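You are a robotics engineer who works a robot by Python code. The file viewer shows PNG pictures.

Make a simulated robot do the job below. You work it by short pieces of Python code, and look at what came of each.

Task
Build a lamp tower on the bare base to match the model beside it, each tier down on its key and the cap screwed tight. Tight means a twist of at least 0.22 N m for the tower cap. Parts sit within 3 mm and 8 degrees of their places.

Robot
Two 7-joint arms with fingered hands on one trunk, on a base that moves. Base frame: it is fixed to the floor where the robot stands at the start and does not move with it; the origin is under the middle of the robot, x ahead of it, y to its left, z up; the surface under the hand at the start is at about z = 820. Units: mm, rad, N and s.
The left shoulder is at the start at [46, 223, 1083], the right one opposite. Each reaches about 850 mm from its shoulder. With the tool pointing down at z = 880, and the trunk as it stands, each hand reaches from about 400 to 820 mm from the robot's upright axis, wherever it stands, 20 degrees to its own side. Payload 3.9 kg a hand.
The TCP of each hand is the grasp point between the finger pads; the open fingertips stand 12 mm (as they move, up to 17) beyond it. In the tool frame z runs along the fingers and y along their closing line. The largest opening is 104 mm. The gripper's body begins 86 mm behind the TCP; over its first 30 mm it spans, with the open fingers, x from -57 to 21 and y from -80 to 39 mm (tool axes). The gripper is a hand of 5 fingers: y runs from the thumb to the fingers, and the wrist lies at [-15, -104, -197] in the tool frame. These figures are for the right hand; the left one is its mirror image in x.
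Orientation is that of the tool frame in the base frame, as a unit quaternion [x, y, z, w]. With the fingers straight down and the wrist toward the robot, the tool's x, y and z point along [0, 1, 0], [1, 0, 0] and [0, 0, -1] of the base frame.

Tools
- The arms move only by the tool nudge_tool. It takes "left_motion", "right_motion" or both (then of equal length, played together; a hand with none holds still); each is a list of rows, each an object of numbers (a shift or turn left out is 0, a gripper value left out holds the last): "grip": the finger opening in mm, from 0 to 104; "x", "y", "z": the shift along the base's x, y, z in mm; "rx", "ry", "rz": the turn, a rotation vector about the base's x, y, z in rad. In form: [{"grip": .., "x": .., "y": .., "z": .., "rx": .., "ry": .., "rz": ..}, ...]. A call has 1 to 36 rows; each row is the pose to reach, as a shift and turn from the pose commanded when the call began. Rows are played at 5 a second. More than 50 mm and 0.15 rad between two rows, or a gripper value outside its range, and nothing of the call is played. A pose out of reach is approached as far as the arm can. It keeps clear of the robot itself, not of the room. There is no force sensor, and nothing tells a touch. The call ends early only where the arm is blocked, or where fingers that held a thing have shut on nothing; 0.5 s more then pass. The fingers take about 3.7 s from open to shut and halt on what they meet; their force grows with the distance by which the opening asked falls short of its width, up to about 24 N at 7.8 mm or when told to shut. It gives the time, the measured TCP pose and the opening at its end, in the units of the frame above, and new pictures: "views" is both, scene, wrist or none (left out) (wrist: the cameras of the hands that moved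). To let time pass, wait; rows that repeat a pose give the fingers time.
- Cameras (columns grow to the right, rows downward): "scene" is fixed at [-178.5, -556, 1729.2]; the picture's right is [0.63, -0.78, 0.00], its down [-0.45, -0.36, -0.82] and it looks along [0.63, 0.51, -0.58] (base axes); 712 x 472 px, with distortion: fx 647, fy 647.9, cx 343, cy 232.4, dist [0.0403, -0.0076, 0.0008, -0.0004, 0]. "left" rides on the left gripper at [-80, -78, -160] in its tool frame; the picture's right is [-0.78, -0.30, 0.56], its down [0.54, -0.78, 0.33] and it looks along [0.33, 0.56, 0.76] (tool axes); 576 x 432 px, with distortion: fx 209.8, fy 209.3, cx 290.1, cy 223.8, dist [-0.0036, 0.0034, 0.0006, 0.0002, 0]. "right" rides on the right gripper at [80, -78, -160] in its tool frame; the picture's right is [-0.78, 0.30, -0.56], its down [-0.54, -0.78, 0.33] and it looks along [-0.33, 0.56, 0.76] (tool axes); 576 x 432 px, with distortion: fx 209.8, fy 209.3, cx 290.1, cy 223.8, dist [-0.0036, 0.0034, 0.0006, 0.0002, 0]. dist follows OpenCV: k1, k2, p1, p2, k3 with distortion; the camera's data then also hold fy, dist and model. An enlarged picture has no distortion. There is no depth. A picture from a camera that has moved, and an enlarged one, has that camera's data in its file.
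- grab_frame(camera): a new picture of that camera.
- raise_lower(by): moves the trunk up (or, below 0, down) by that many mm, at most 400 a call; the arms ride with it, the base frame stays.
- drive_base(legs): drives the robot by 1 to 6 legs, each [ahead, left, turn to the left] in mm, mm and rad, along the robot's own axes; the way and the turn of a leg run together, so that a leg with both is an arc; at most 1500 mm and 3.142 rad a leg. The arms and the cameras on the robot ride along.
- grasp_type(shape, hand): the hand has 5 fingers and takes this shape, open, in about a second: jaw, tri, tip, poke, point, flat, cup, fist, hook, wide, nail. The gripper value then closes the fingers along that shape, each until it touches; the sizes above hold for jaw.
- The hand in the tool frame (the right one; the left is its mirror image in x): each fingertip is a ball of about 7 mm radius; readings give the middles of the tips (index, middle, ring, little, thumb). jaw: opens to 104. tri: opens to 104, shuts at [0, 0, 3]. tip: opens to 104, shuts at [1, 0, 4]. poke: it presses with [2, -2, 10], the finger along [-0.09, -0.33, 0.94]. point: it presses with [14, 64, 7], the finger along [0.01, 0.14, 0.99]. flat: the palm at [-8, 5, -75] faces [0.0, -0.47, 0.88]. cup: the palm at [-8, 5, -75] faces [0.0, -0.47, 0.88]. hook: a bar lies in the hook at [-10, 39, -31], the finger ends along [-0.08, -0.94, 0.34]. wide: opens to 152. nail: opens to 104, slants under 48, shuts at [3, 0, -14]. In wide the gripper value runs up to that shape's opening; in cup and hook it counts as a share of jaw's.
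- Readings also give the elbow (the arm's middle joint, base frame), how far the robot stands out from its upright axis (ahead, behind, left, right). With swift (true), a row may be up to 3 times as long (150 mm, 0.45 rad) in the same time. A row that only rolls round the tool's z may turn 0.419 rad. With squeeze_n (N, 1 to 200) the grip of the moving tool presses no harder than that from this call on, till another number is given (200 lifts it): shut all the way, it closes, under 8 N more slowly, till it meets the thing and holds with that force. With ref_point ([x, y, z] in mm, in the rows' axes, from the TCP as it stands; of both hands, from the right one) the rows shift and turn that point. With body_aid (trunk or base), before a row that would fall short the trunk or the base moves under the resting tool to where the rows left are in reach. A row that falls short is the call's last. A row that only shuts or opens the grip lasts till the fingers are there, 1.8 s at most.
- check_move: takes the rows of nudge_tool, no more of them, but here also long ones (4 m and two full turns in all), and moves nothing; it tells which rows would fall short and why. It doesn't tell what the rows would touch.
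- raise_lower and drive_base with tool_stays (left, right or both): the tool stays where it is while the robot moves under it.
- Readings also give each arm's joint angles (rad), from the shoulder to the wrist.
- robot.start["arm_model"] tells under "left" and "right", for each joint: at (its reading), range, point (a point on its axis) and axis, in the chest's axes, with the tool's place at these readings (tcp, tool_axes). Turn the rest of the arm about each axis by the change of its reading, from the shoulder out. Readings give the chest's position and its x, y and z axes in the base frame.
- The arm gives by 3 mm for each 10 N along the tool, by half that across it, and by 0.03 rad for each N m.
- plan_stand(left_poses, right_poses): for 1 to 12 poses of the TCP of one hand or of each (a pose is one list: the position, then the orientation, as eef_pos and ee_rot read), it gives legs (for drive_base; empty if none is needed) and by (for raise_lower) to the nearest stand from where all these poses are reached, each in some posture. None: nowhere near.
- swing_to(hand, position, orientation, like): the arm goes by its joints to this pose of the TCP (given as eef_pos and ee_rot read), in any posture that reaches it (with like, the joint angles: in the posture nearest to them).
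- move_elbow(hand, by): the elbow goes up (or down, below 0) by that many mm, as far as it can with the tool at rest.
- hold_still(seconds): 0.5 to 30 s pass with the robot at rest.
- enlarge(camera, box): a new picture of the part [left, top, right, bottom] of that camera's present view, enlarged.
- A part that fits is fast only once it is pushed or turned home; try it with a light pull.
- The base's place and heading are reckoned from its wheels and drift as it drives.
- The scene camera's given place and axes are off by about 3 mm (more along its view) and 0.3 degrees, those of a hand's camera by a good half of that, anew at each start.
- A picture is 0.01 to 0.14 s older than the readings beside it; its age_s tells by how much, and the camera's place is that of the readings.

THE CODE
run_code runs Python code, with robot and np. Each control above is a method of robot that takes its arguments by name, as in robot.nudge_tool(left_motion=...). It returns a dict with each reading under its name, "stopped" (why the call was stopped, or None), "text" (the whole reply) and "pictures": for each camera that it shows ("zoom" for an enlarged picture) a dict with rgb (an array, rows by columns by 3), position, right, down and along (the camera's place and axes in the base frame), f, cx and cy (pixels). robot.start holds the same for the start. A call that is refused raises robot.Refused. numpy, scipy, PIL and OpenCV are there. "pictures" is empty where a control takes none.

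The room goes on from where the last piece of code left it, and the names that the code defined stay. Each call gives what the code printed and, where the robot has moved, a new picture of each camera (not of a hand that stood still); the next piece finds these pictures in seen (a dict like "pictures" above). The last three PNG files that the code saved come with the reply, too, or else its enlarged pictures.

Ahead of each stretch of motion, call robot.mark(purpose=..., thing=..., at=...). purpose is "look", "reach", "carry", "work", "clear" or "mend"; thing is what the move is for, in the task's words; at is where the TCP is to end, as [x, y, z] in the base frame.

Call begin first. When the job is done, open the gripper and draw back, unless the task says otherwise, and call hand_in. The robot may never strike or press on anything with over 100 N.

Request:
begin()

```text
The code runs in /workdir/runs/start0.
t: 0.0
left_eef_pos: [498.4, 381.8, 1220.6]
left_ee_rot: [0.707, 0.707, -0.001, 0.001]
left_grip_width: 103.6
left_shape: jaw
left_fingertips: [[-6.4, 58.4, 3.3], [10.4, 59.3, 3.7], [28.1, 60.3, 0.6], [42.8, 56.9, -18.6], [0.8, -58.8, 2.0]]
left_joint angles: [-0.223, 2.244, 0.838, 1.374, 1.967, -1.395, 0.312]
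left_elbow: [134.5, 469.8, 1280.2]
right_eef_pos: [431.1, -61.9, 1167.6]
right_ee_rot: [0.707, 0.707, -0.002, 0.0]
right_grip_width: 103.6
right_shape: jaw
right_fingertips: [[5.4, 58.3, 2.8], [-10.8, 59.5, 3.7], [-28.0, 58.6, -0.3], [-43.2, 57.2, -19.6], [0.9, -59.4, 2.1]]
right_joint angles: [2.194, 0.454, -1.201, 1.798, -1.637, 1.895, -1.833]
right_elbow: [308.3, -351.0, 1235.5]
trunk travel left (down, up): [-204.0, 188.0]
robot x, y, heading: [1.5, 0.2, 0.002]
stands out: [575.0, 413.0, 547.0, 418.0]
chest position: [7.9, 1.3, 1086.4]
chest axes: [[0.9918, -0.0002, -0.1277], [0.0, 1.0, -0.0012], [0.1277, 0.0012, 0.9918]]
at 0 s; pictures: scene, right, left
```

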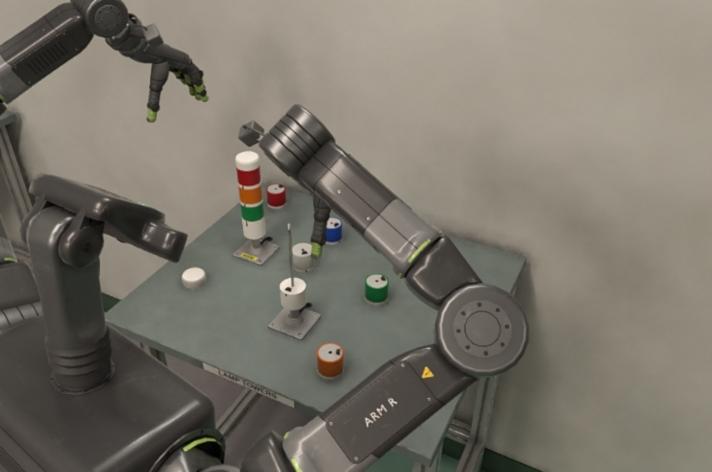

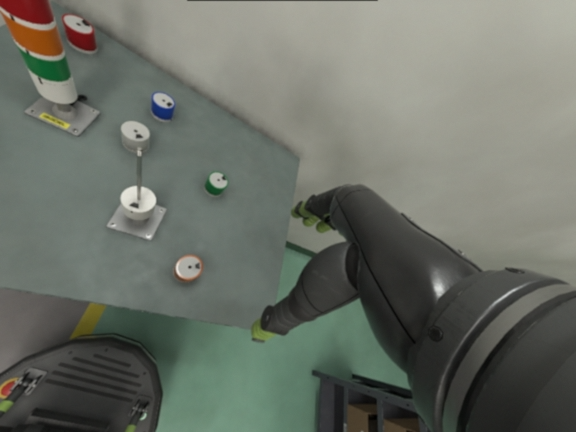

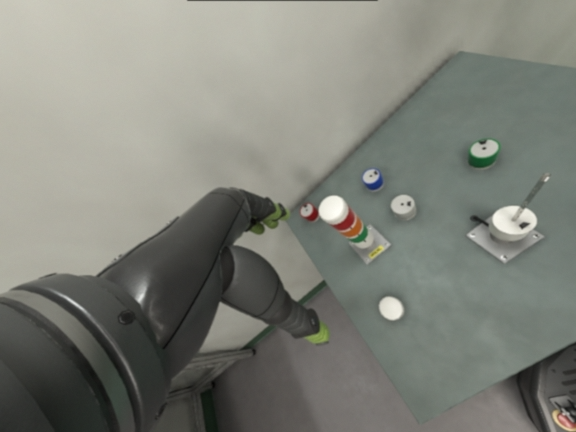

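```python
import cv2, json
from PIL import Image
print(robot.start.keys())
for k,v in robot.start['pictures'].items():
    print(k,{a:b for a,b in v.items() if a!='rgb'})
print(json.dumps(robot.start['arm_model'],default=str))
Z={}
def zoom(name,cam,box):
    r=robot.enlarge(camera=cam,box=box)
    p=r['pictures']['zoom']; Z[name]=p
    Image.fromarray(np.asarray(p['rgb']).astype('uint8')).save(name+'.png')
    return p
p=zoom('s_model','scene',[205,140,325,275])
print({a:b for a,b in p.items() if a!='rgb'},p['rgb'].shape)
p=zoom('s_base','scene',[240,215,360,345])
p=zoom('s_all','scene',[160,140,420,400])
```

```text
dict_keys(['stopped', 'text', 't', 'left_eef_pos', 'left_ee_rot', 'left_grip_width', 'left_shape', 'left_fingertips', 'left_joint angles', 'left_elbow', 'right_eef_pos', 'right_ee_rot', 'right_grip_width', 'right_shape', 'right_fingertips', 'right_joint angles', 'right_elbow', 'trunk travel left (down, up)', 'robot x, y, heading', 'stands out', 'chest position', 'chest axes', 'pictures', 'arm_model'])
scene {'position': array([-178.5, -556. , 1729.2]), 'right': array([ 0.6295, -0.777 ,  0.    ]), 'down': array([-0.4491, -0.3638, -0.816 ]), 'along': array([ 0.6341,  0.5137, -0.578 ]), 'f': 647.0, 'cx': 343.0, 'cy': 232.4, 'fy': 647.9, 'dist': array([ 0.0403, -0.0076,  0.0008, -0.0004,  0.    ]), 'model': 'radial', 'age_s': 0.09}
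right {'position': array([ 355.5,   18.8, 1327.1]), 'right': array([ 0.2984, -0.775 ,  0.5571]), 'down': array([-0.777 , -0.5362, -0.3297]), 'along': array([ 0.5542, -0.3345, -0.7622]), 'f': 209.8, 'cx': 290.1, 'cy': 223.8, 'fy': 209.3, 'dist': array([-0.0036,  0.0034,  0.0006,  0.0002,  0.    ]), 'model': 'radial', 'age_s': 0.119}
left {'position': array([ 421.9,  302.8, 1379.6]), 'right': array([-0.2954, -0.7764, -0.5566]), 'down': array([-0.7776,  0.5339, -0.332 ]), 'along': array([ 0.5549,  0.3347, -0.7616]), 'f': 209.8, 'cx': 290.1, 'cy': 223.8, 'fy': 209.3, 'dist': array([-0.0036,  0.0034,  0.0006,  0.0002,  0.    ]), 'model': 'radial', 'age_s': 0.104}
{"left": {"at": [-0.22393, 2.24519, 0.83776, 1.37323, 1.96734, -1.39399, 0.31259], "range": [[-1.15192, 2.96706], [-0.40143, 2.56563], [-2.56563, 2.56563], [0.03491, 2.51327], [-2.86234, 2.86234], [-2.00713, 2.00713], [-3.00197, 3.00197]], "point": [[38.6, 152.2, 0.7], [38.5, 221.7, 0.8], [52.1, 298.4, 60.7], [99.3, 468.1, 208.9], [175.7, 456.0, 270.5], [338.7, 393.8, 379.3], [377.2, 393.9, 340.0]], "axis": [[0.0002, -1.0, -0.0012], [0.9753, 0.0004, -0.2209], [-0.1378, -0.7803, -0.61], [0.6092, 0.4188, -0.6734], [-0.7928, 0.3022, -0.5293], [-0.2186, -0.9516, -0.2159], [-0.6995, -0.0015, 0.7146]], "slides": [false, false, false, false, false, false, false], "tcp": [467.6, 379.1, 197.1], "tool_axes": [[-0.0012, 1.0, 0.0009], [0.9917, 0.0011, 0.1286], [0.1286, 0.001, -0.9917]]}, "right": {"at": [2.19388, 0.45431, -1.20131, 1.79839, -1.63677, 1.89508, -1.83347], "range": [[-1.15192, 2.96706], [-0.40143, 2.56563], [-2.56563, 2.56563], [0.03491, 2.51327], [-2.86234, 2.86234], [-2.00713, 2.00713], [-3.00197, 3.00197]], "point": [[38.6, -154.9, 0.3], [38.6, -224.4, 0.2], [110.3, -267.5, 51.8], [279.9, -351.5, 182.8], [290.1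, -267.8, 234.2], [280.4, -79.7, 316.7], [318.8, -79.6, 277.3]], "axis": [[0.0002, -1.0, -0.0012], [0.5846, 0.0011, -0.8113], [0.7291, -0.4393, 0.5248], [-0.6737, -0.3255, 0.6635], [-0.047, 0.9148, 0.4011], [-0.6915, 0.26, -0.6739], [0.6982, 0.0015, -0.7159]], "slides": [false, false, false, false, false, false, false], "tcp": [409.0, -64.3, 134.3], "tool_axes": [[-0.0007, 1.0, 0.0013], [0.9919, 0.0006, 0.1268], [0.1268, 0.0014, -0.9919]]}}
{'position': array([-178.5, -556. , 1729.2]), 'right': array([ 0.6295, -0.777 ,  0.    ]), 'down': array([-0.4491, -0.3638, -0.816 ]), 'along': array([ 0.6341,  0.5137, -0.578 ]), 'f': 2278.6, 'cx': 630.1, 'cy': 324.8, 'age_s': 0.09} (475, 712, 3)
at 0 s; pictures: s_model.png, s_base.png, s_all.png
```

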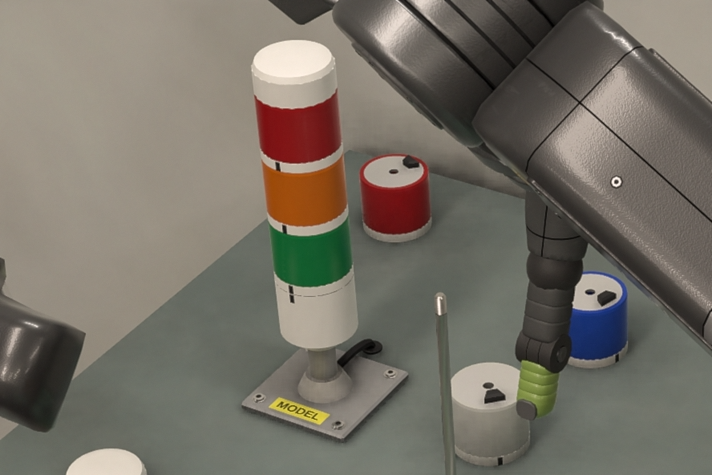

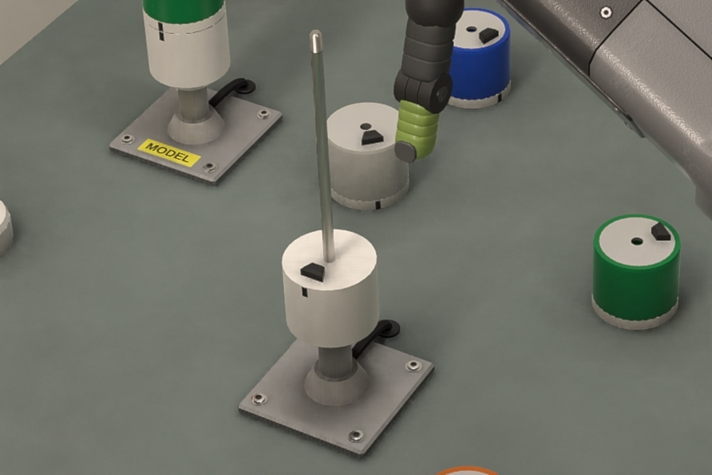

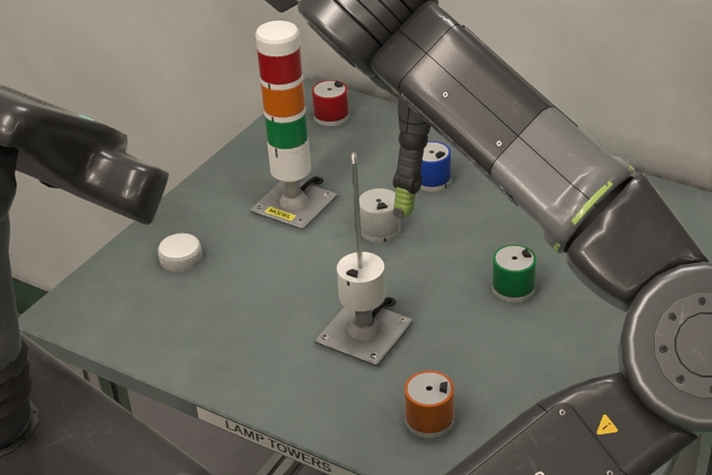

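```python
def zc(name,cam,c,w):
    W,H=(712,472) if cam=='scene' else (576,432)
    h=w*H/W
    return zoom(name,cam,[c[0]-w/2,c[1]-h/2,c[0]+w/2,c[1]+h/2])
for n,c in [('s_green',(376,288)),('s_orange',(330,360)),('s_red',(276,195))]:
    p=zc(n,'scene',c,72); print(n,p['f'],p['cx'],p['cy'],p['rgb'].shape)
```

```text
s_green 6399.6 29.3 -311.5 (475, 712, 3)
s_orange 6407.0 484.1 -1021.7 (475, 712, 3)
s_red 6414.3 1019.5 607.6 (475, 712, 3)
at 0 s; pictures: s_green.png, s_orange.png, s_red.png
```

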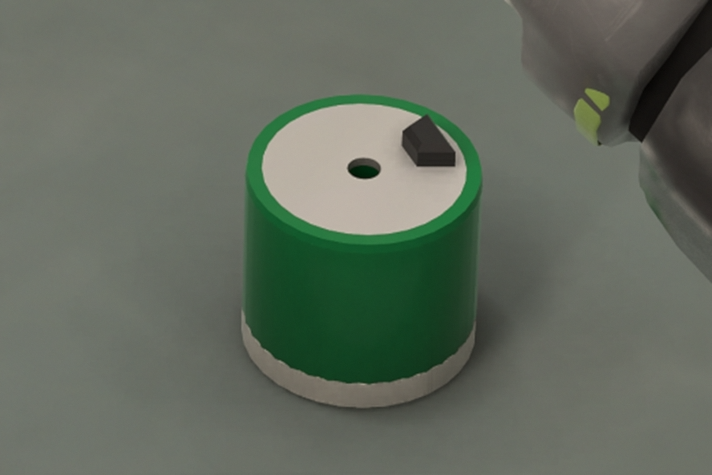

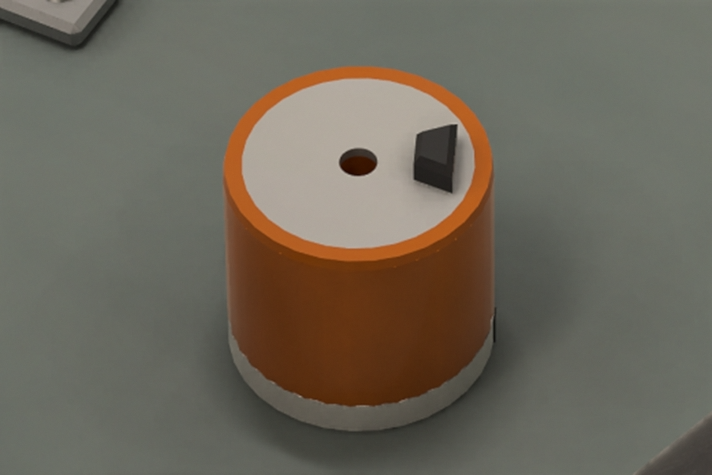

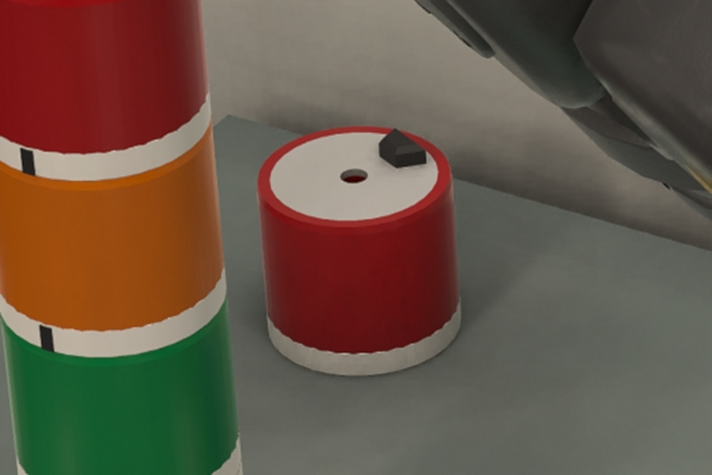

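```python
for n,c,w in [('s_b',(293,296),72),('s_rod',(291,255),110),('s_cap',(194,277),72)]:
    p=zc(n,'scene',c,w); print(n,p['f'],p['cx'],p['cy'],p['rgb'].shape)
```

```text
s_b 6407.0 850.4 -391.2 (475, 712, 3)
s_rod 4192.5 692.6 91.1 (475, 712, 3)
s_cap 6432.9 1833.0 -204.1 (475, 712, 3)
at 0 s; pictures: s_b.png, s_rod.png, s_cap.png
```

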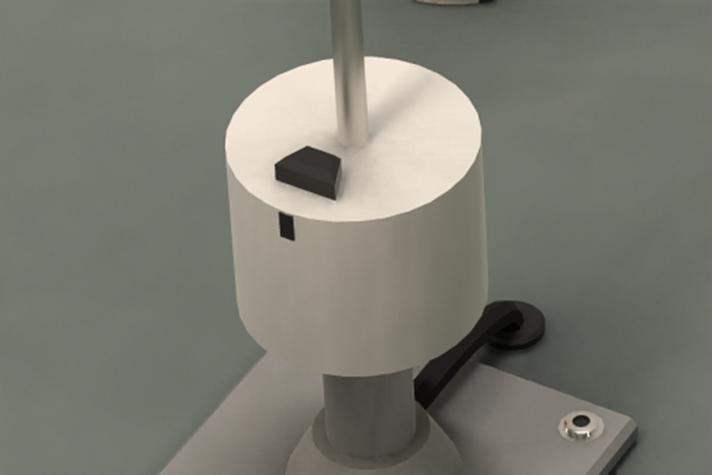

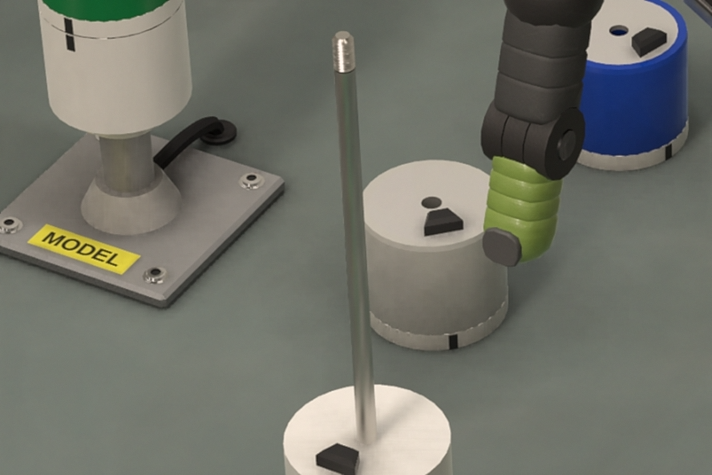

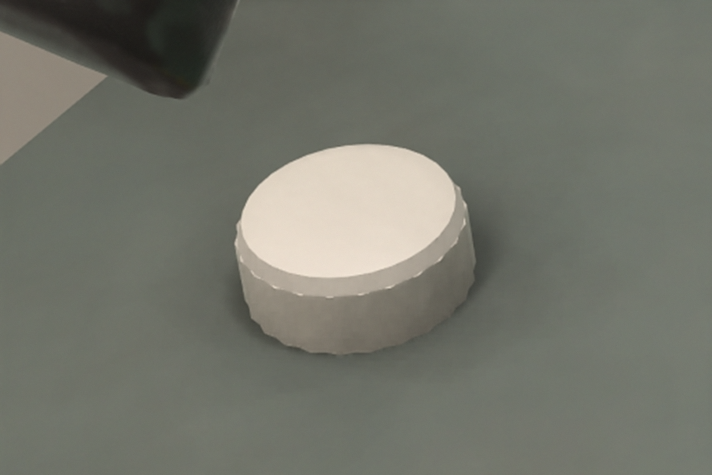

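```python
for n,c,w in [('r_b',(139,190),130),('r_green',(216,184),60),('r_orange',(189,268),60)]:
    p=zc(n,'right',c,w); print(n,p['f'],p['cx'],p['cy'],p['rgb'].shape,p['along'])
```

```text
r_b 929.1 957.5 368.1 (435, 576, 3) [ 0.5542 -0.3345 -0.7622]
r_green 2011.4 999.2 600.5 (435, 576, 3) [ 0.5542 -0.3345 -0.7622]
r_orange 2011.4 1257.9 -207.0 (435, 576, 3) [ 0.5542 -0.3345 -0.7622]
at 0 s; pictures: r_b.png, r_green.png, r_orange.png
```

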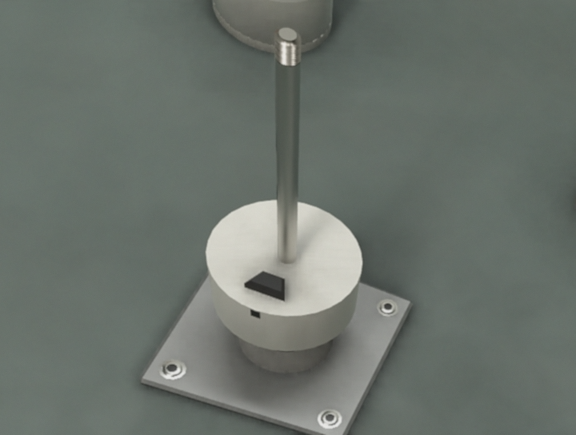

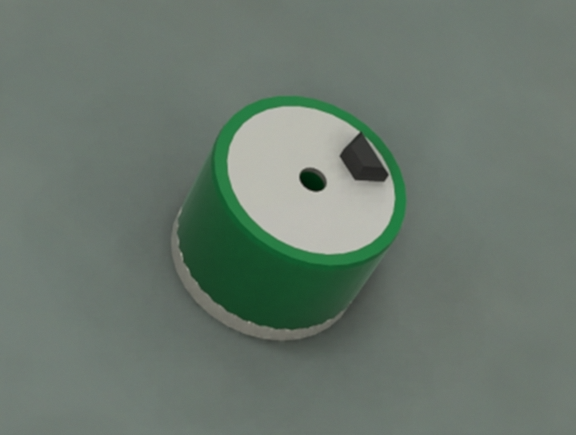

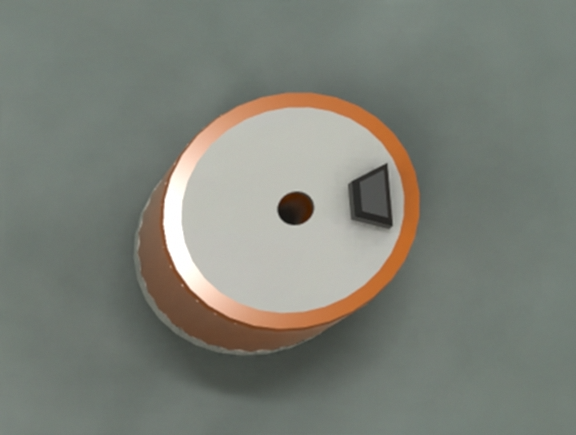

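```python
for n,c,w in [('l_b',(510,216),130),('l_red',(310,213),60),('l_cap',(391,308),60)]:
    p=zc(n,'left',c,w); print(n,p['f'],p['cx'],p['cy'],p['rgb'].shape,p['along'])
```

```text
l_b 932.8 -686.3 252.7 (435, 576, 3) [ 0.5549  0.3347 -0.7616]
l_red 2014.1 96.5 321.7 (435, 576, 3) [ 0.5549  0.3347 -0.7616]
l_cap 2014.1 -680.7 -592.3 (435, 576, 3) [ 0.5549  0.3347 -0.7616]
at 0 s; pictures: l_b.png, l_red.png, l_cap.png
```

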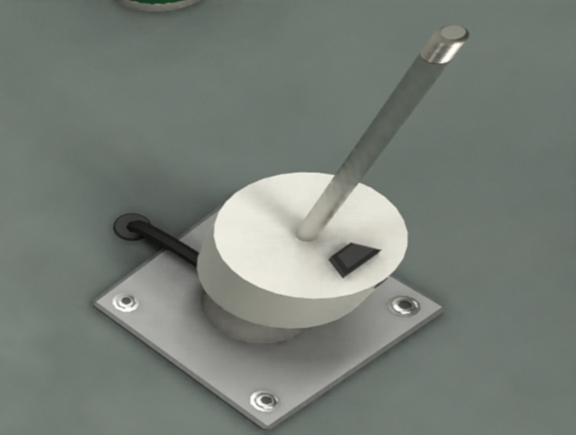

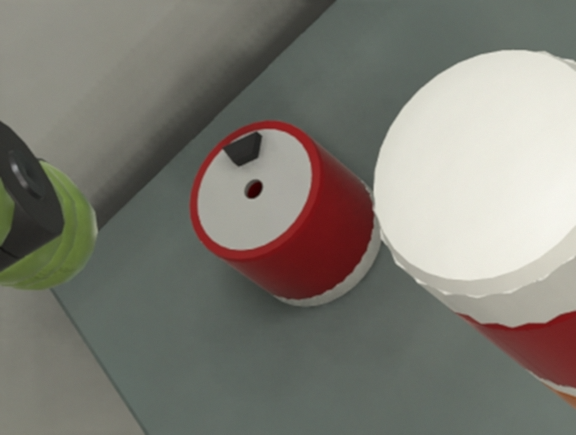

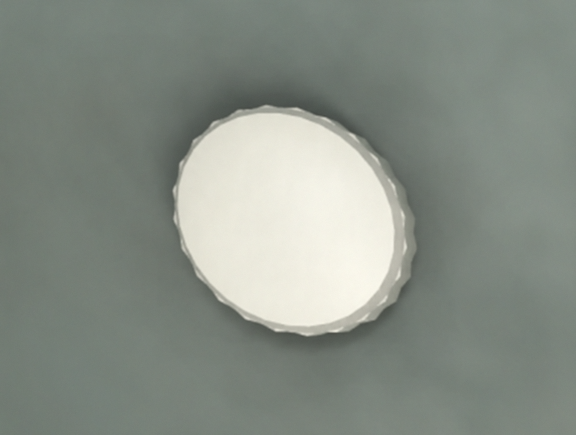

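```python
for n,cam,c,w in [('l_green','left',(484,153),60),('r_red','right',(80,32),70),('s_mod2','scene',(250,200),170)]:
    p=zc(n,cam,c,w)
def ray(p,u,v):
    if isinstance(p,str): p=Z[p]
    d=np.array(p['along'])+np.array(p['right'])*(u-p['cx'])/p['f']+np.array(p['down'])*(v-p['cy'])/p.get('fy',p['f'])
    return np.array(p['position'],float),d/np.linalg.norm(d)
def proj(p,X):
    if isinstance(p,str): p=Z[p]
    d=np.atleast_2d(X)-p['position']
    z=d@p['along']
    return np.stack([p['cx']+p['f']*(d@p['right'])/z,p['cy']+p.get('fy',p['f'])*(d@p['down'])/z],-1)
def tri(*obs):
    A=np.zeros((3,3));b=np.zeros(3);rs=[]
    for n,u,v in obs:
        o,d=ray(n,u,v);M=np.eye(3)-np.outer(d,d);A+=M;b+=M@o;rs.append((o,M))
    X=np.linalg.solve(A,b)
    return X.round(1),[round(float(np.linalg.norm(M@(X-o))),1) for o,M in rs]
def onz(n,u,v,z):
    o,d=ray(n,u,v);return o+d*(z-o[2])/d[2]
print('tip',tri(('s_rod',343,35),('r_b',288,34),('l_b',454,33)))
print('rodfoot',tri(('s_b',353,138),('r_b',286,256),('l_b',309,233)))
print('green',tri(('s_green',364,168),('r_green',313,179)))
print('orange',tri(('s_orange',358,162),('r_orange',295.5,208)))
print('red',tri(('s_red',354,176),('l_red',253.5,189)))
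print('cap',tri(('s_cap',348,210),('l_cap',286,219)))
```

```text
tip (array([ 511.7,  127.9, 1061.4]), [2.2, 3.3, 2.5])
rodfoot (array([511.7, 127.5, 916. ]), [1.5, 3.2, 2.3])
green (array([670.4,  40.8, 873.6]), [0.8, 0.8])
orange (array([459.2, -11.4, 868.6]), [1.5, 1.5])
red (array([801. , 457.3, 872.4]), [1.2, 1.2])
cap (array([467.8, 384.6, 843.4]), [0.2, 0.2])
at 0 s; pictures: l_green.png, r_red.png, s_mod2.png
```

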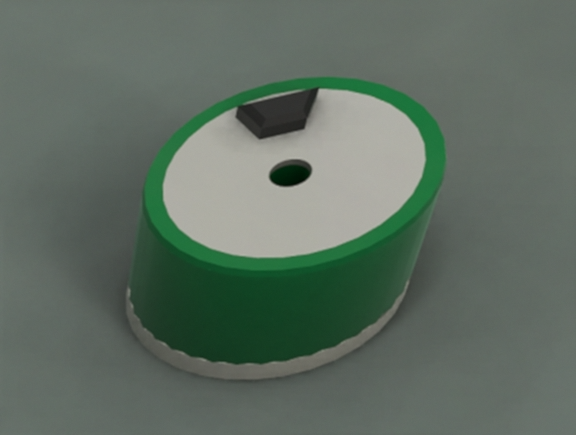

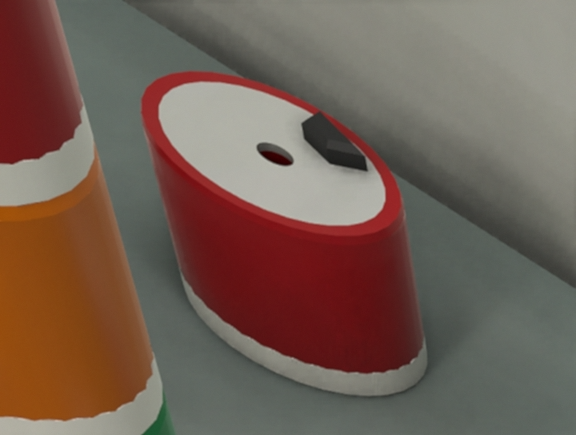

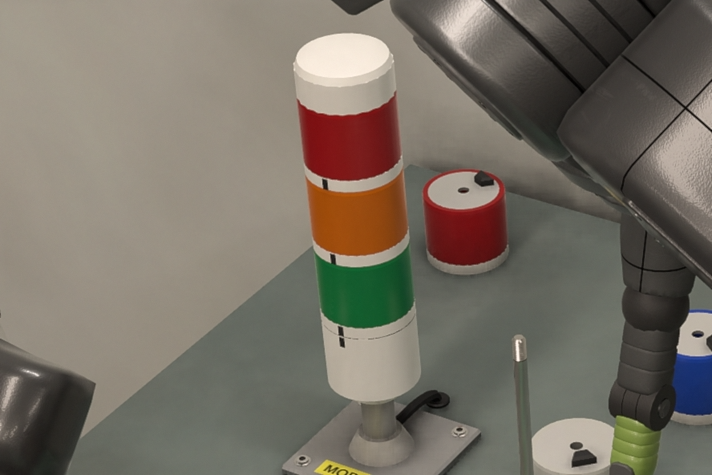

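```python
for n,cam,c,w in [('l_gb','left',(385,205),110),('r_gb','right',(140,122),100),('r_mp','right',(62,105),110)]:
    p=zc(n,cam,c,w)
```

```text
at 0 s; pictures: l_gb.png, r_gb.png, r_mp.png
```

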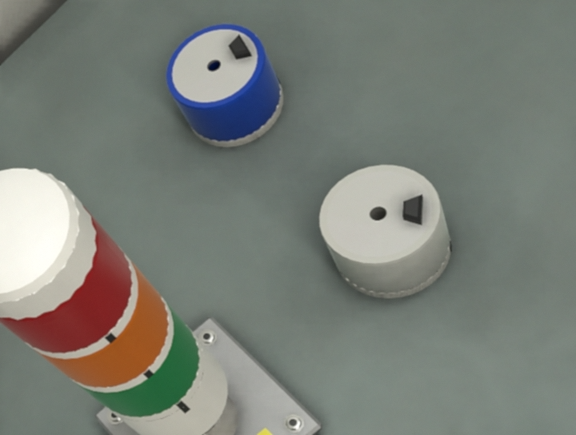

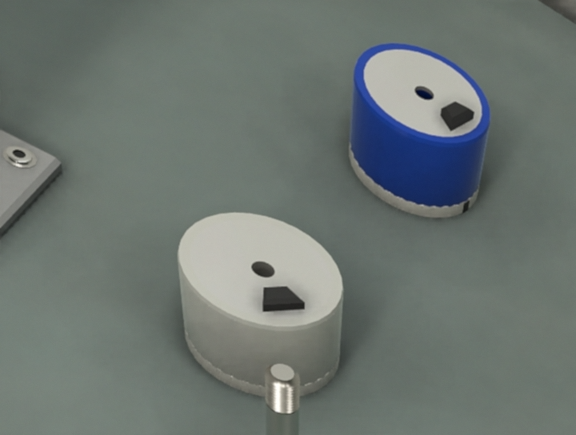

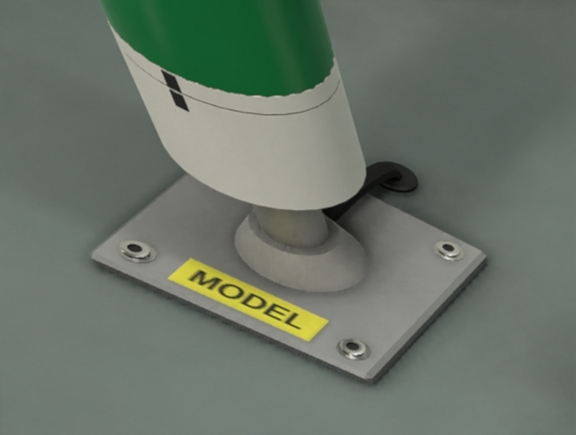

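```python
for n,cam,c,w in [('s_bp','scene',(294,320),80),('s_mp','scene',(256,250),72),('l_mod','left',(355,230),110)]:
    p=zc(n,cam,c,w)
```

```text
at 0 s; pictures: s_bp.png, s_mp.png, l_mod.png
```

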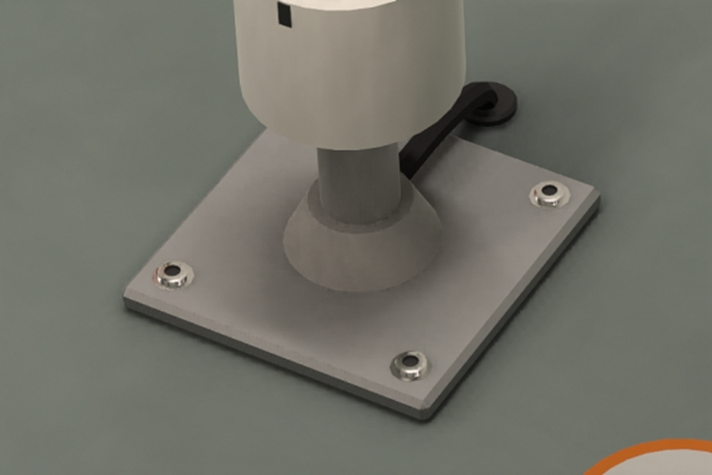

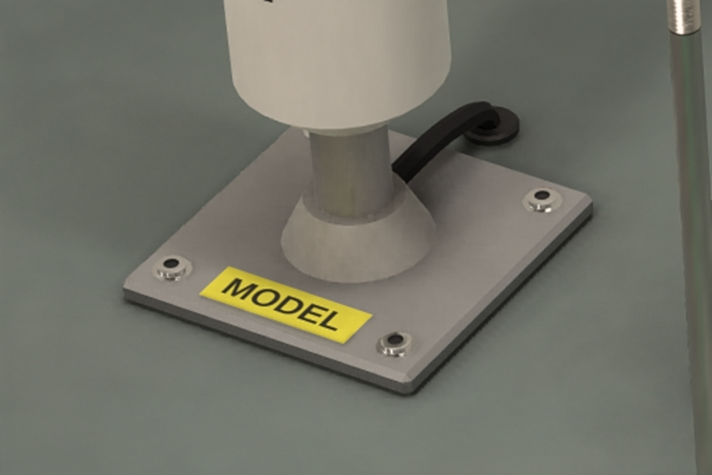

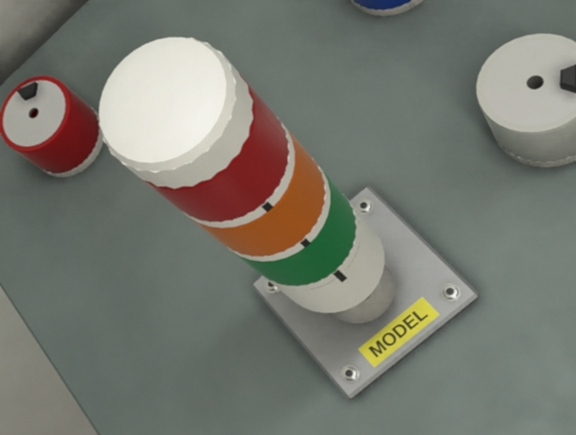

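```python
from scipy.optimize import least_squares
from scipy.spatial.transform import Rotation as Rot
OBS={
'A':[('s_bp',173,270),('r_b',172,368),('l_b',264,400)],
'B':[('s_bp',409.5,361),('r_b',330,417),('l_b',404.5,304)],
'C':[('s_bp',549,190.5),('r_b',387.5,305.5)],
'D':[('l_b',125,301)],
'MA':[('s_mp',171.5,263),('r_mp',135,248),('l_mod',349.5,373)],
'MB':[('s_mp',395,339),('r_mp',352,345.5),('l_mod',452,292)],
'MC':[('s_mp',542,195.5),('r_mp',448,247.5),('l_mod',364.5,205)],
'blue':[('s_rod',618,31),('l_gb',213.5,65),('r_gb',424,93)],
'grey':[('s_rod',431,202.5),('l_gb',378,213),('r_gb',263,269)],
'green':[('s_green',364,168),('r_green',313,179),('l_green',290.5,172.5)],
'red':[('s_red',354,176),('l_red',253.5,189),('r_red',275,153.5)],
'orange':[('s_orange',358,162),('r_orange',295.5,208)],
'tip':[('s_rod',343,35),('r_b',288,34),('l_b',454,33),('r_gb',282,372)],
'cap':[('s_cap',348,210),('l_cap',286,219)],
}
def dark_centroid(n,u,v,r):
    im=np.asarray(Z[n]['rgb']).astype(float).mean(2)
    yy,xx=np.mgrid[:im.shape[0],:im.shape[1]]
    m=(xx-u)**2+(yy-v)**2<r*r
    lo,hi=np.percentile(im[m],[5,75]); th=lo+0.75*(hi-lo) if r>12 else lo+0.4*(hi-lo)
    b=((im<th)&m).astype('uint8'); k,lab=cv2.connectedComponents(b); l=lab[int(round(v)),int(round(u))]
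    mm=lab==l
    return xx[mm].mean(),yy[mm].mean(),mm.sum()
for k in ['green','red','orange','blue','grey']:
    new=[]
    for n,u,v in OBS[k]:
        c=dark_centroid(n,u,v,{'l_red':18,'l_gb':15,'s_red':24}.get(n,30 if k in('green','orange','red') else 16)); print(k,n,u,v,np.round(c,1))
```

```text
green s_green 364 168 [363.7 168.1 586. ]
green r_green 313 179 [312.5 179.3 532. ]
green l_green 290.5 172.5 [290.  172.6 945. ]
red s_red 354 176 [353.5 175.8 333. ]
red l_red 253.5 189 [253.2 188.7 290. ]
red r_red 275 153.5 [274.6 153.9 580. ]
orange s_orange 358 162 [357.9 161.7 873. ]
orange r_orange 295.5 208 [ 295.3  207.9 1011. ]
blue s_rod 618 31 [618.4  30.1 177. ]
blue l_gb 213.5 65 [213.5  65.1 127. ]
blue r_gb 424 93 [423.8  92.6 197. ]
grey s_rod 431 202.5 [431.1 202.2 213. ]
grey l_gb 378 213 [377.7 213.2 197. ]
grey r_gb 263 269 [262.5 269.  299. ]
at 0 s; pictures: none, as the robot has not moved
```

```python
def adj(p,c):
    q=dict(p); R=Rot.from_rotvec(c[3:]).as_matrix()
    M=np.stack([p['right'],p['down'],p['along']],1); U,_,Vt=np.linalg.svd(M); M=R@U@Vt
    q['position']=np.array(p['position'])+c[:3]; q['right'],q['down'],q['along']=M.T
    return q
names=list(OBS)
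X0={k:(tri(*v)[0] if len(v)>1 else onz(*v[0],828)) for k,v in OBS.items()}
def unpack(x):
    return {'s':x[0:6],'l':x[6:12],'r':x[12:18]},{k:x[18+3*i:21+3*i] for i,k in enumerate(names)}
def res(x):
    C,P=unpack(x); r=[]
    for k,v in OBS.items():
        for n,u,w in v:
            r+=list((proj(adj(Z[n],C[n[0]]),P[k])[0]-[u-0.3,w])/(2.0 if k=='cap' else 0.7))
    r+=list(C['s'][:3]/3)+list(C['s'][3:]/0.004)
    for c in 'lr': r+=list(C[c][:3]/1.5)+list(C[c][3:]/0.003)
    for g in (['A','B','C','D','MA','MB','MC'],['blue','grey','green','red','orange']):
        zz=np.array([P[k][2] for k in g]); r+=list((zz-zz.mean())/0.1)
    r+=list(((P['A']+P['C'])/2-P['tip'])[:2]/0.1)+list(((P['B']+P['D'])/2-P['tip'])[:2]/0.1)
    return np.array(r)
s=least_squares(res,np.r_[np.zeros(18),np.concatenate([X0[k] for k in names])],x_scale='jac')
CAM,P=unpack(s.x); cov=np.linalg.inv(s.jac.T@s.jac); sd=np.sqrt(np.diag(cov))
np.set_printoptions(suppress=True,precision=3,linewidth=160)
print(s.cost,len(s.fun),np.abs(s.fun).max())
for c in CAM: print(c,CAM[c][:3],np.degrees(CAM[c][3:]))
for i,k in enumerate(names): print(k,P[k].round(1),sd[18+3*i:21+3*i].round(1))
for a,b in ['AB','BC','CD','DA']: d=P[b]-P[a]; print(a,b,np.linalg.norm(d),np.degrees(np.arctan2(d[1],d[0])))
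ZA={n:adj(p,CAM[n[0]]) for n,p in Z.items()}
```

```text
14.025518463025287 110 1.9248960726508815
s [-0.12  -0.593 -2.42 ] [-0.051  0.151 -0.153]
l [0.855 0.102 0.963] [-0.113  0.002  0.03 ]
r [-0.825  0.046 -0.358] [0.116 0.261 0.096]
A [475.7 151.3 823.1] [1.2 1.1 2. ]
B [487.7  90.1 823.1] [1.2 1.1 2. ]
C [548.8 102.4 823.1] [1.3 1.1 2. ]
D [536.8 163.7 823.1] [1.2 1.1 2. ]
MA [593.9 379.5 823.1] [1.4 1.5 2. ]
MB [605.8 318.5 823.2] [1.4 1.4 2. ]
MC [667.  330.6 823.1] [1.6 1.4 2. ]
blue [780.5 252.1 860.5] [1.8 1.4 1.9]
grey [660.5 235.9 860.5] [1.5 1.3 1.9]
green [676.2  42.6 860.5] [1.5 1.2 1.9]
red [809.7 460.7 860.5] [1.9 1.8 1.9]
orange [459.2 -11.5 860.5] [1.1 1.1 1.9]
tip [ 512.2  126.9 1057.6] [1.2 1.1 1.4]
cap [469.6 384.9 835.5] [1.3 1.5 2.1]
A B 62.399500006915574 -78.98918666514443
B C 62.32659909584242 11.359908025131757
C D 62.46920127870716 101.0797024337562
D A 62.25196691019683 -168.5755372262617
at 0 s; pictures: none, as the robot has not moved
```

```python
from scipy.ndimage import map_coordinates, gaussian_filter
def frame_of(a):
    a=np.array(a,float);a/=np.linalg.norm(a); e=np.cross([0,1,0],a);e/=np.linalg.norm(e); return e,np.cross(a,e),a
def circ(c,r,a=(0,0,1),th=None):
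    e1,e2,_=frame_of(a); th=np.linspace(0,2*np.pi,72,endpoint=False) if th is None else np.asarray(th)
    return np.array(c)+r*(np.outer(np.cos(th),e1)+np.outer(np.sin(th),e2))
zt=860.5
for n,k,pts in [('s_orange','orange',[(223,162),(493,162),(242,162),(475,162),(339,162),(377.5,162)]),('r_orange','orange',[(297,93),(297,329),(297,107),(290,313),(277,208),(314,208)])]:
    print(n,[round(np.linalg.norm(onz(ZA[n],u,v,zt)-P[k]),2) for u,v in pts])
def z_on_cyl(p,u,v,c,r):
    o,d=ray(p,u,v); oc=(o-c)[:2]; a=d[:2]@d[:2]; b=2*oc@d[:2]; cc=oc@oc-r*r
    t=(-b-np.sqrt(b*b-4*a*cc))/2/a; X=o+t*d
    return round(X[2],1),round(np.degrees(np.arctan2(X[1]-c[1],X[0]-c[0])),1)
print('orange bottom',z_on_cyl(ZA['s_orange'],360,431,P['orange'],25.7),z_on_cyl(ZA['s_orange'],360,405,P['orange'],25.7))
print('green bottom',z_on_cyl(ZA['s_green'],358,408,P['green'],25.7),z_on_cyl(ZA['l_green'],240,379,P['green'],25.7))
print('base top',z_on_cyl(ZA['s_b'],345,221,P['tip'],25.7),z_on_cyl(ZA['r_b'],287,316,P['tip'],25.7),z_on_cyl(ZA['l_b'],310,298,P['tip'],25.7),'mark',z_on_cyl(ZA['s_b'],286,214,P['tip'],25.7))
print('base centre',tri((ZA['s_b'],353,138),(ZA['r_b'],286,256),(ZA['l_b'],309,233)))
print('base r',[np.linalg.norm((onz(ZA['s_b'],u,v,911)-P['tip'])[:2]).round(1) for u,v in [(225,145),(482,135),(345,221),(375,56)]])
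MC=(P['MA']+P['MC'])/2;print('model',MC)
print([z_on_cyl(ZA['s_mod2'],u,v,MC,25.7) for u,v in [(341,337),(334,264),(326,190),(345,116),(345,86)]])
print('rod dia',np.linalg.norm(P['tip']-[0,0,60]-ZA['s_b']['position'])*31/6407, 'thread',z_on_cyl(ZA['s_rod'],345,72,P['tip'],3))
print('cap',z_on_cyl(ZA['s_cap'],345,354,P['cap'],26),z_on_cyl(ZA['s_cap'],330,297,P['cap'],26),[np.linalg.norm((onz(ZA['l_cap'],u,v,833)-P['cap'])[:2]).round(1) for u,v in [(267,105),(172,220),(306,335),(405,220)]])
# keys: outer bottom corners / top corners
def keyang(n,c,pts,z):
    X=np.array([onz(ZA[n],u,v,z)-c for u,v in pts]); print(n,np.linalg.norm(X[:,:2],axis=1).round(1),np.degrees(np.arctan2(X[:,1],X[:,0])).round(1))
keyang('s_b',P['tip'],[(275.5,180),(335,200)],911)
keyang('r_b',P['tip'],[(244.5,287),(285,301)],911)
keyang('s_orange',P['orange'],[(414,180),(452,193)],zt)
keyang('r_orange',P['orange'],[(348,185),(350.5,220),(390,229)],zt)
keyang('s_green',P['green'],[(402,146),(417,166),(455,166)],zt)
keyang('l_green',P['green'],[(236,118),(260,138),(305,128)],zt)
keyang('r_green',P['green'],[(340,156),(356,180),(385,182)],zt)
keyang('s_red',P['red'],[(379,155),(394,167),(426,164)],zt)
keyang('r_red',P['red'],[(304,139),(333,165),(367,171)],zt)
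keyang('l_red',P['red'],[(240,166),(258,158)],zt)
S0=adj(robot.start['pictures']['scene'],CAM['s']);L0=adj(robot.start['pictures']['left'],CAM['l']);R0=adj(robot.start['pictures']['right'],CAM['r'])
print('table',[onz(L0,u,v,816).round() for u,v in [(422,423),(286,218),(461,51)]],[onz(R0,u,v,816).round() for u,v in [(300,158),(255,329),(0,287)]])
print('robot base front',[onz(R0,u,v,250).round() for u,v in [(100,337),(160,380),(40,355)]])
```

```text
s_orange [np.float64(24.92), np.float64(25.05), np.float64(21.4), np.float64(21.72), np.float64(3.45), np.float64(3.68)]
r_orange [np.float64(24.54), np.float64(25.03), np.float64(21.5), np.float64(21.68), np.float64(3.51), np.float64(3.66)]
orange bottom (np.float64(816.5), np.float64(-140.5)) (np.float64(823.5), np.float64(-140.3))
green bottom (np.float64(816.1), np.float64(-143.3)) (np.float64(816.7), np.float64(134.7))
base top (np.float64(911.2), np.float64(-140.7)) (np.float64(911.4), np.float64(-145.2)) (np.float64(912.9), np.float64(143.4)) mark (np.float64(910.7), np.float64(-167.6))
base centre (array([511.9, 126.5, 911.3]), [0.4, 0.5, 0.3])
base r [np.float64(25.0), np.float64(25.5), np.float64(25.4), np.float64(24.9)]
model [630.426 355.078 823.11 ]
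[(np.float64(910.6), np.float64(-168.6)), (np.float64(956.7), np.float64(-167.6)), (np.float64(1001.5), np.float64(-167.8)), (np.float64(1046.2), np.float64(-136.0)), (np.float64(1063.2), np.float64(-132.8))]
rod dia 5.878432321719873 thread (np.float64(1047.1), np.float64(-134.9))
cap (np.float64(816.3), np.float64(-137.2)) (np.float64(832.5), np.float64(-139.5)) [np.float64(25.2), np.float64(25.8), np.float64(24.7), np.float64(24.6)]
s_b [19.4 19.4] [ 172.  -147.6]
r_b [19.2 19.2] [ 171.4 -147. ]
s_orange [11.4 19.1] [-74.3 -75. ]
r_orange [11.2 11.3 19.5] [-36.5 -75.5 -75.7]
s_green [11.3 11.4 19.4] [ -9.8 -46.9 -48.7]
l_green [18.7 11.2 11.3] [ -7.7 -10.4 -49.4]
r_green [11.4 11.6 19.5] [-10.2 -48.5 -49.9]
s_red [11.8 11.  19.1] [  9.9 -27.5 -33.3]
r_red [10.9 11.8 19. ] [  6.9 -33.9 -33.1]
l_red [11.  11.1] [  4.9 -31.8]
table [array([276., 442., 816.]), array([866., 557., 816.]), array([ 998., -142.,  816.])] [array([1005., -142.,  816.]), array([ 410., -217.,  816.]), array([323., 200., 816.])]
robot base front [array([248.,  79., 250.]), array([ 182., -181.,  250.]), array([159., 188., 250.])]
at 0 s; pictures: none, as the robot has not moved
```

```python
AM=robot.start['arm_model']
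ST=robot.start
def chest(st):
    A=np.array(st['chest axes']).T; U,_,Vt=np.linalg.svd(A); return np.array(st['chest position'],float),U@Vt
def rv(a,t):
    K=np.array([[0,-a[2],a[1]],[a[2],0,-a[0]],[-a[1],a[0],0]]); return np.eye(3)+np.sin(t)*K+(1-np.cos(t))*K@K
MD={h:dict(at=np.array(AM[h]['at']),lo=np.array(AM[h]['range'])[:,0],hi=np.array(AM[h]['range'])[:,1],pt=np.array(AM[h]['point']),ax=np.array(AM[h]['axis'])/np.linalg.norm(AM[h]['axis'],axis=1)[:,None],tcp=np.array(AM[h]['tcp']),T=np.array(AM[h]['tool_axes']).T) for h in AM}
def fk(h,q,ch,jac=False):
    m=MD[h]; t,R=ch[0].copy(),ch[1].copy(); pts=[];axs=[]
    for i in range(7):
        pts.append(R@m['pt'][i]+t); axs.append(R@m['ax'][i])
        Ri=rv(m['ax'][i],q[i]-m['at'][i]); t=t+R@(m['pt'][i]-Ri@m['pt'][i]); R=R@Ri
    p=R@m['tcp']+t; Rt=R@m['T']; pts=np.array(pts);axs=np.array(axs)
    if jac: return p,Rt,pts,np.vstack([np.cross(axs,p-pts).T,axs.T*200])
    return p,Rt,pts
def ik(h,p,R,q0,ch,it=60,marg=0.08,center=0.05):
    m=MD[h]; q=np.array(q0,float); mid=(m['lo']+m['hi'])/2; half=(m['hi']-m['lo'])/2
    for k in range(it):
        pp,RR,_,J=fk(h,q,ch,True)
        e=np.r_[p-pp,200*Rot.from_matrix(R@RR.T).as_rotvec()]
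        if np.linalg.norm(e)<0.3 and k>5: break
        Jp=J.T@np.linalg.inv(J@J.T+15**2*np.eye(6))
        dq=Jp@e-center*(np.eye(7)-np.linalg.pinv(J)@J)@(((q-mid)/half)**5)*(k<it-15)
        dq*=min(1,0.3/np.abs(dq).max()); q=np.clip(q+dq,m['lo']+marg,m['hi']-marg)
    return q,np.linalg.norm(e)
CH=chest(ST)
for h in AM: print(h,fk(h,ST[h+'_joint angles'],CH)[0],ST[h+'_eef_pos']); print(fk(h,ST[h+'_joint angles'],CH)[2])
RD=np.array([[0,1,0],[1,0,0],[0,0,-1.]]).T
def Rz(d): return rv([0,0,1],np.radians(d))
def Rg(h,yaw,tilt):
    s=1 if h=='right' else -1
    return Rz(yaw)@RD@rv([0,1,0],np.radians(s*tilt))
print(Rg('right',0,30).T@[0,0,1],Rg('left',0,30).T@[0,0,1])
def yawrange(h,p,tilt,ch,y0=0):
    q0,e=ik(h,np.array(p,float),Rg(h,y0,tilt),ST[h+'_joint angles'],ch,150)
    if e>1: return None
    out=[]
    for s in(-1,1):
        q=q0;y=y0
        while abs(y-y0)<200:
            q2,e=ik(h,np.array(p,float),Rg(h,y+5*s,tilt),q,ch)
            if e>1:break
            q=q2;y+=5*s
        out.append(y)
    return out
for h in ['right','left']:
  for tilt in(0,15,30):
    print(h,tilt,{k:yawrange(h,p,tilt,CH) for k,p in dict(green=(676,43,851),orange=(459,-11,851),red=(810,461,851),cap=(470,385,830),hover=(512,127,1105),seat=(512,127,947)).items()})
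for tilt,yaw in[(0,20),(0,80),(30,60),(45,70)]:
    r=robot.plan_stand(left_poses=[[810,461,851]+list(Rot.from_matrix(Rg('left',yaw,tilt)).as_quat())]); print(tilt,yaw,r['text'])
```

```text
left [ 496.41   380.812 1221.778] [498.4, 381.8, 1220.6]
[[  46.277  153.494 1081.981]
 [  46.192  222.994 1082.009]
 [  67.247  299.836 1139.523]
 [ 132.787  469.887 1280.152]
 [ 216.383  457.861 1331.581]
 [ 391.852  395.775 1418.938]
 [ 425.016  395.812 1375.041]]
right [ 430.741  -62.761 1167.641] [431.1, -61.9, 1167.6]
[[  46.219 -153.606 1081.955]
 [  46.204 -223.106 1081.94 ]
 [ 123.913 -266.13  1124.029]
 [ 308.857 -349.939 1232.439]
 [ 325.523 -266.194 1282.044]
 [ 326.41   -78.02  1364.941]
 [ 359.48   -77.955 1320.972]]
[ 0.5    0.    -0.866] [-0.5    0.    -0.866]
right 0 {'green': [-35, 35], 'orange': [-200, 65], 'red': None, 'cap': None, 'hover': [-30, 55], 'seat': [-40, 60]}
right 15 {'green': [-60, 25], 'orange': [-200, 55], 'red': None, 'cap': None, 'hover': [-55, 55], 'seat': [-60, 55]}
right 30 {'green': [-75, 20], 'orange': [-140, 45], 'red': None, 'cap': None, 'hover': [-70, 55], 'seat': [-70, 50]}
left 0 {'green': None, 'orange': None, 'red': None, 'cap': [-105, 125], 'hover': None, 'seat': None}
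left 15 {'green': None, 'orange': None, 'red': None, 'cap': [-70, 100], 'hover': [-65, 20], 'seat': [-75, 20]}
left 30 {'green': None, 'orange': None, 'red': None, 'cap': [-35, 85], 'hover': [-55, 40], 'seat': [-50, 40]}
0 20 legs: [[150.0, 75.0, 0.0]]
by: -100.0
0 80 legs: [[225.0, 150.0, 0.0]]
by: 0.0
30 60 legs: [[150.0, 75.0, 0.0]]
by: 0.0
45 70 legs: [[75.0, 0.0, 0.0]]
by: -100.0
at 0 s; pictures: scene
```

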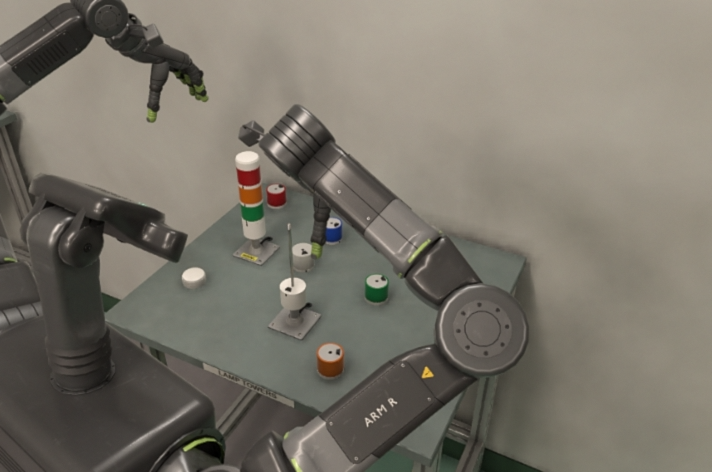

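```python
zoom('s_under','scene',[60,270,360,470]);zoom('r_under','right',[0,270,216,432]);zoom('s_under2','scene',[330,250,630,470])
```

```text
at 0 s; pictures: s_under.png, r_under.png, s_under2.png
```

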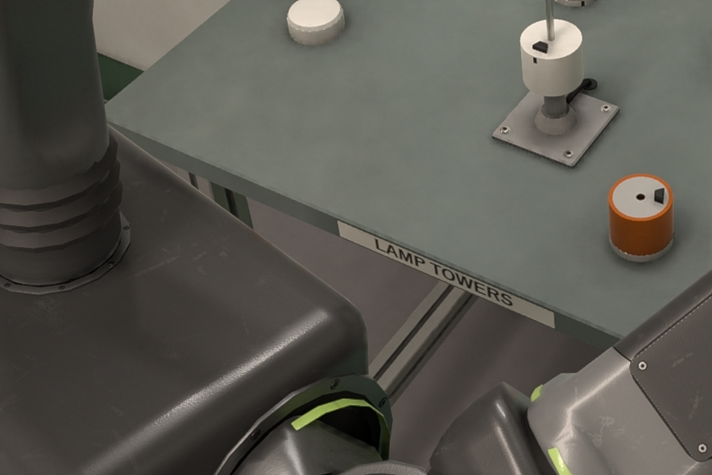

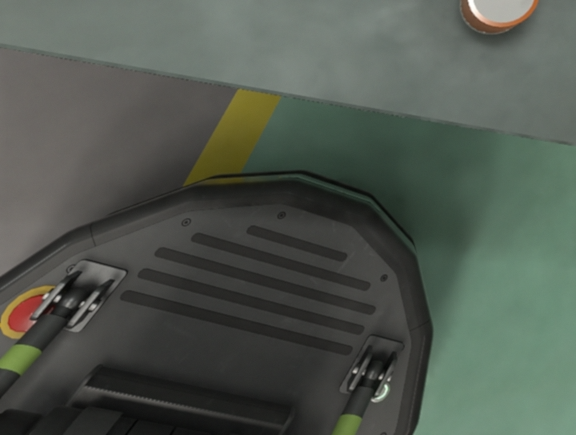

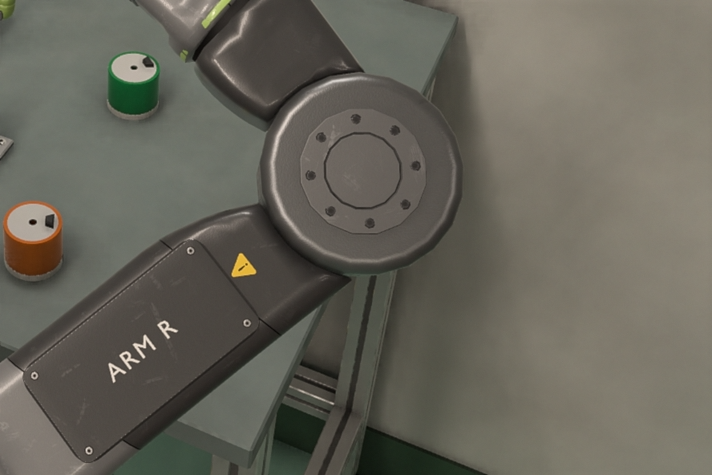

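```python
import time
def pose(st,h): return np.array(st[h+'_eef_pos'],float),Rot.from_quat(st[h+'_ee_rot']).as_matrix()
def row(p0,R0,p,R,grip=None):
    d=np.array(p)-p0; w=Rot.from_matrix(R@R0.T).as_rotvec()
    r=dict(x=d[0],y=d[1],z=d[2],rx=w[0],ry=w[1],rz=w[2])
    if grip is not None: r['grip']=grip
    return {k:float(v) for k,v in r.items()}
def chk(h,wps,stand=(0,0,0),st=None):
    p0,R0=pose(st or ST,h); B=Rz(-stand[2]); t=np.array([stand[0],stand[1],0.])
    rows=[row(p0,R0,B@(np.array(p,float)-t),B@R) for p,R in wps]
    return robot.check_move(**{h+'_motion':rows})
T=np.array([512.2,126.9])
def seq(h,xy,y0,dy,tilt,zseat):
    return [((*xy,930),Rg(h,y0,tilt)),((*xy,851),Rg(h,y0,tilt)),((*xy,950),Rg(h,y0+dy*0.15,tilt)),((*(np.array(xy)*.7+T*.3),1110),Rg(h,y0+dy*0.55,tilt)),((*T,1105),Rg(h,y0+dy,tilt)),((*T,zseat),Rg(h,y0+dy,tilt))]
t0=time.time()
r=chk('right',seq('right',(676,43),45,-139,28,947),(130,70,0)); print(r.keys(),r['text'],time.time()-t0)
r=chk('left',seq('left',(810,461),20,-155,0,1037),(150,90,0)); print(r['text'])
r=chk('right',seq('right',(459,-11),20,-113,15,992),(150,90,0)); print(r['text'])
```

```text
dict_keys(['stopped', 'text', 'right hand would fall short', 'right fingertips at the last pose, as now bent (base frame)', 'pictures']) right hand would fall short: row 2 (row 2: joint 7 at its end (1 is at the shoulder); short by 39.0 mm and 0.0 rad; another posture of the arm reaches the last pose; with body_aid the robot looks for a place from which the rows are in reach)
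right fingertips at the last pose, as now bent (base frame): [[385.0, -2.0, 948.0], [370.0, -2.0, 939.0], [353.0, -1.0, 934.0], [331.0, 3.0, 944.0], [387.0, 115.0, 946.0]] 0.3769068717956543
left hand would fall short: row 5, 6 (row 5: joint 2 at its end (1 is at the shoulder); short by 47.0 mm and 0.192 rad; another posture of the arm reaches the last pose; with body_aid the robot looks for a place from which the rows are in reach)
left fingertips at the last pose, as now bent (base frame): [[316.0, -1.0, 1036.0], [327.0, -14.0, 1035.0], [339.0, -26.0, 1039.0], [351.0, -35.0, 1058.0], [403.0, 78.0, 1037.0]]
right hand would fall short: row 1, 2, 3, 4 (row 1: joint 4 at its end (1 is at the shoulder); short by 64.0 mm and 0.105 rad; another posture of the arm reaches the last pose; with body_aid the robot looks for a place from which the rows are in reach)
right fingertips at the last pose, as now bent (base frame): [[366.0, -22.0, 991.0], [350.0, -22.0, 986.0], [332.0, -21.0, 985.0], [313.0, -18.0, 1000.0], [366.0, 95.0, 990.0]]
at 0 s; pictures: scene
```

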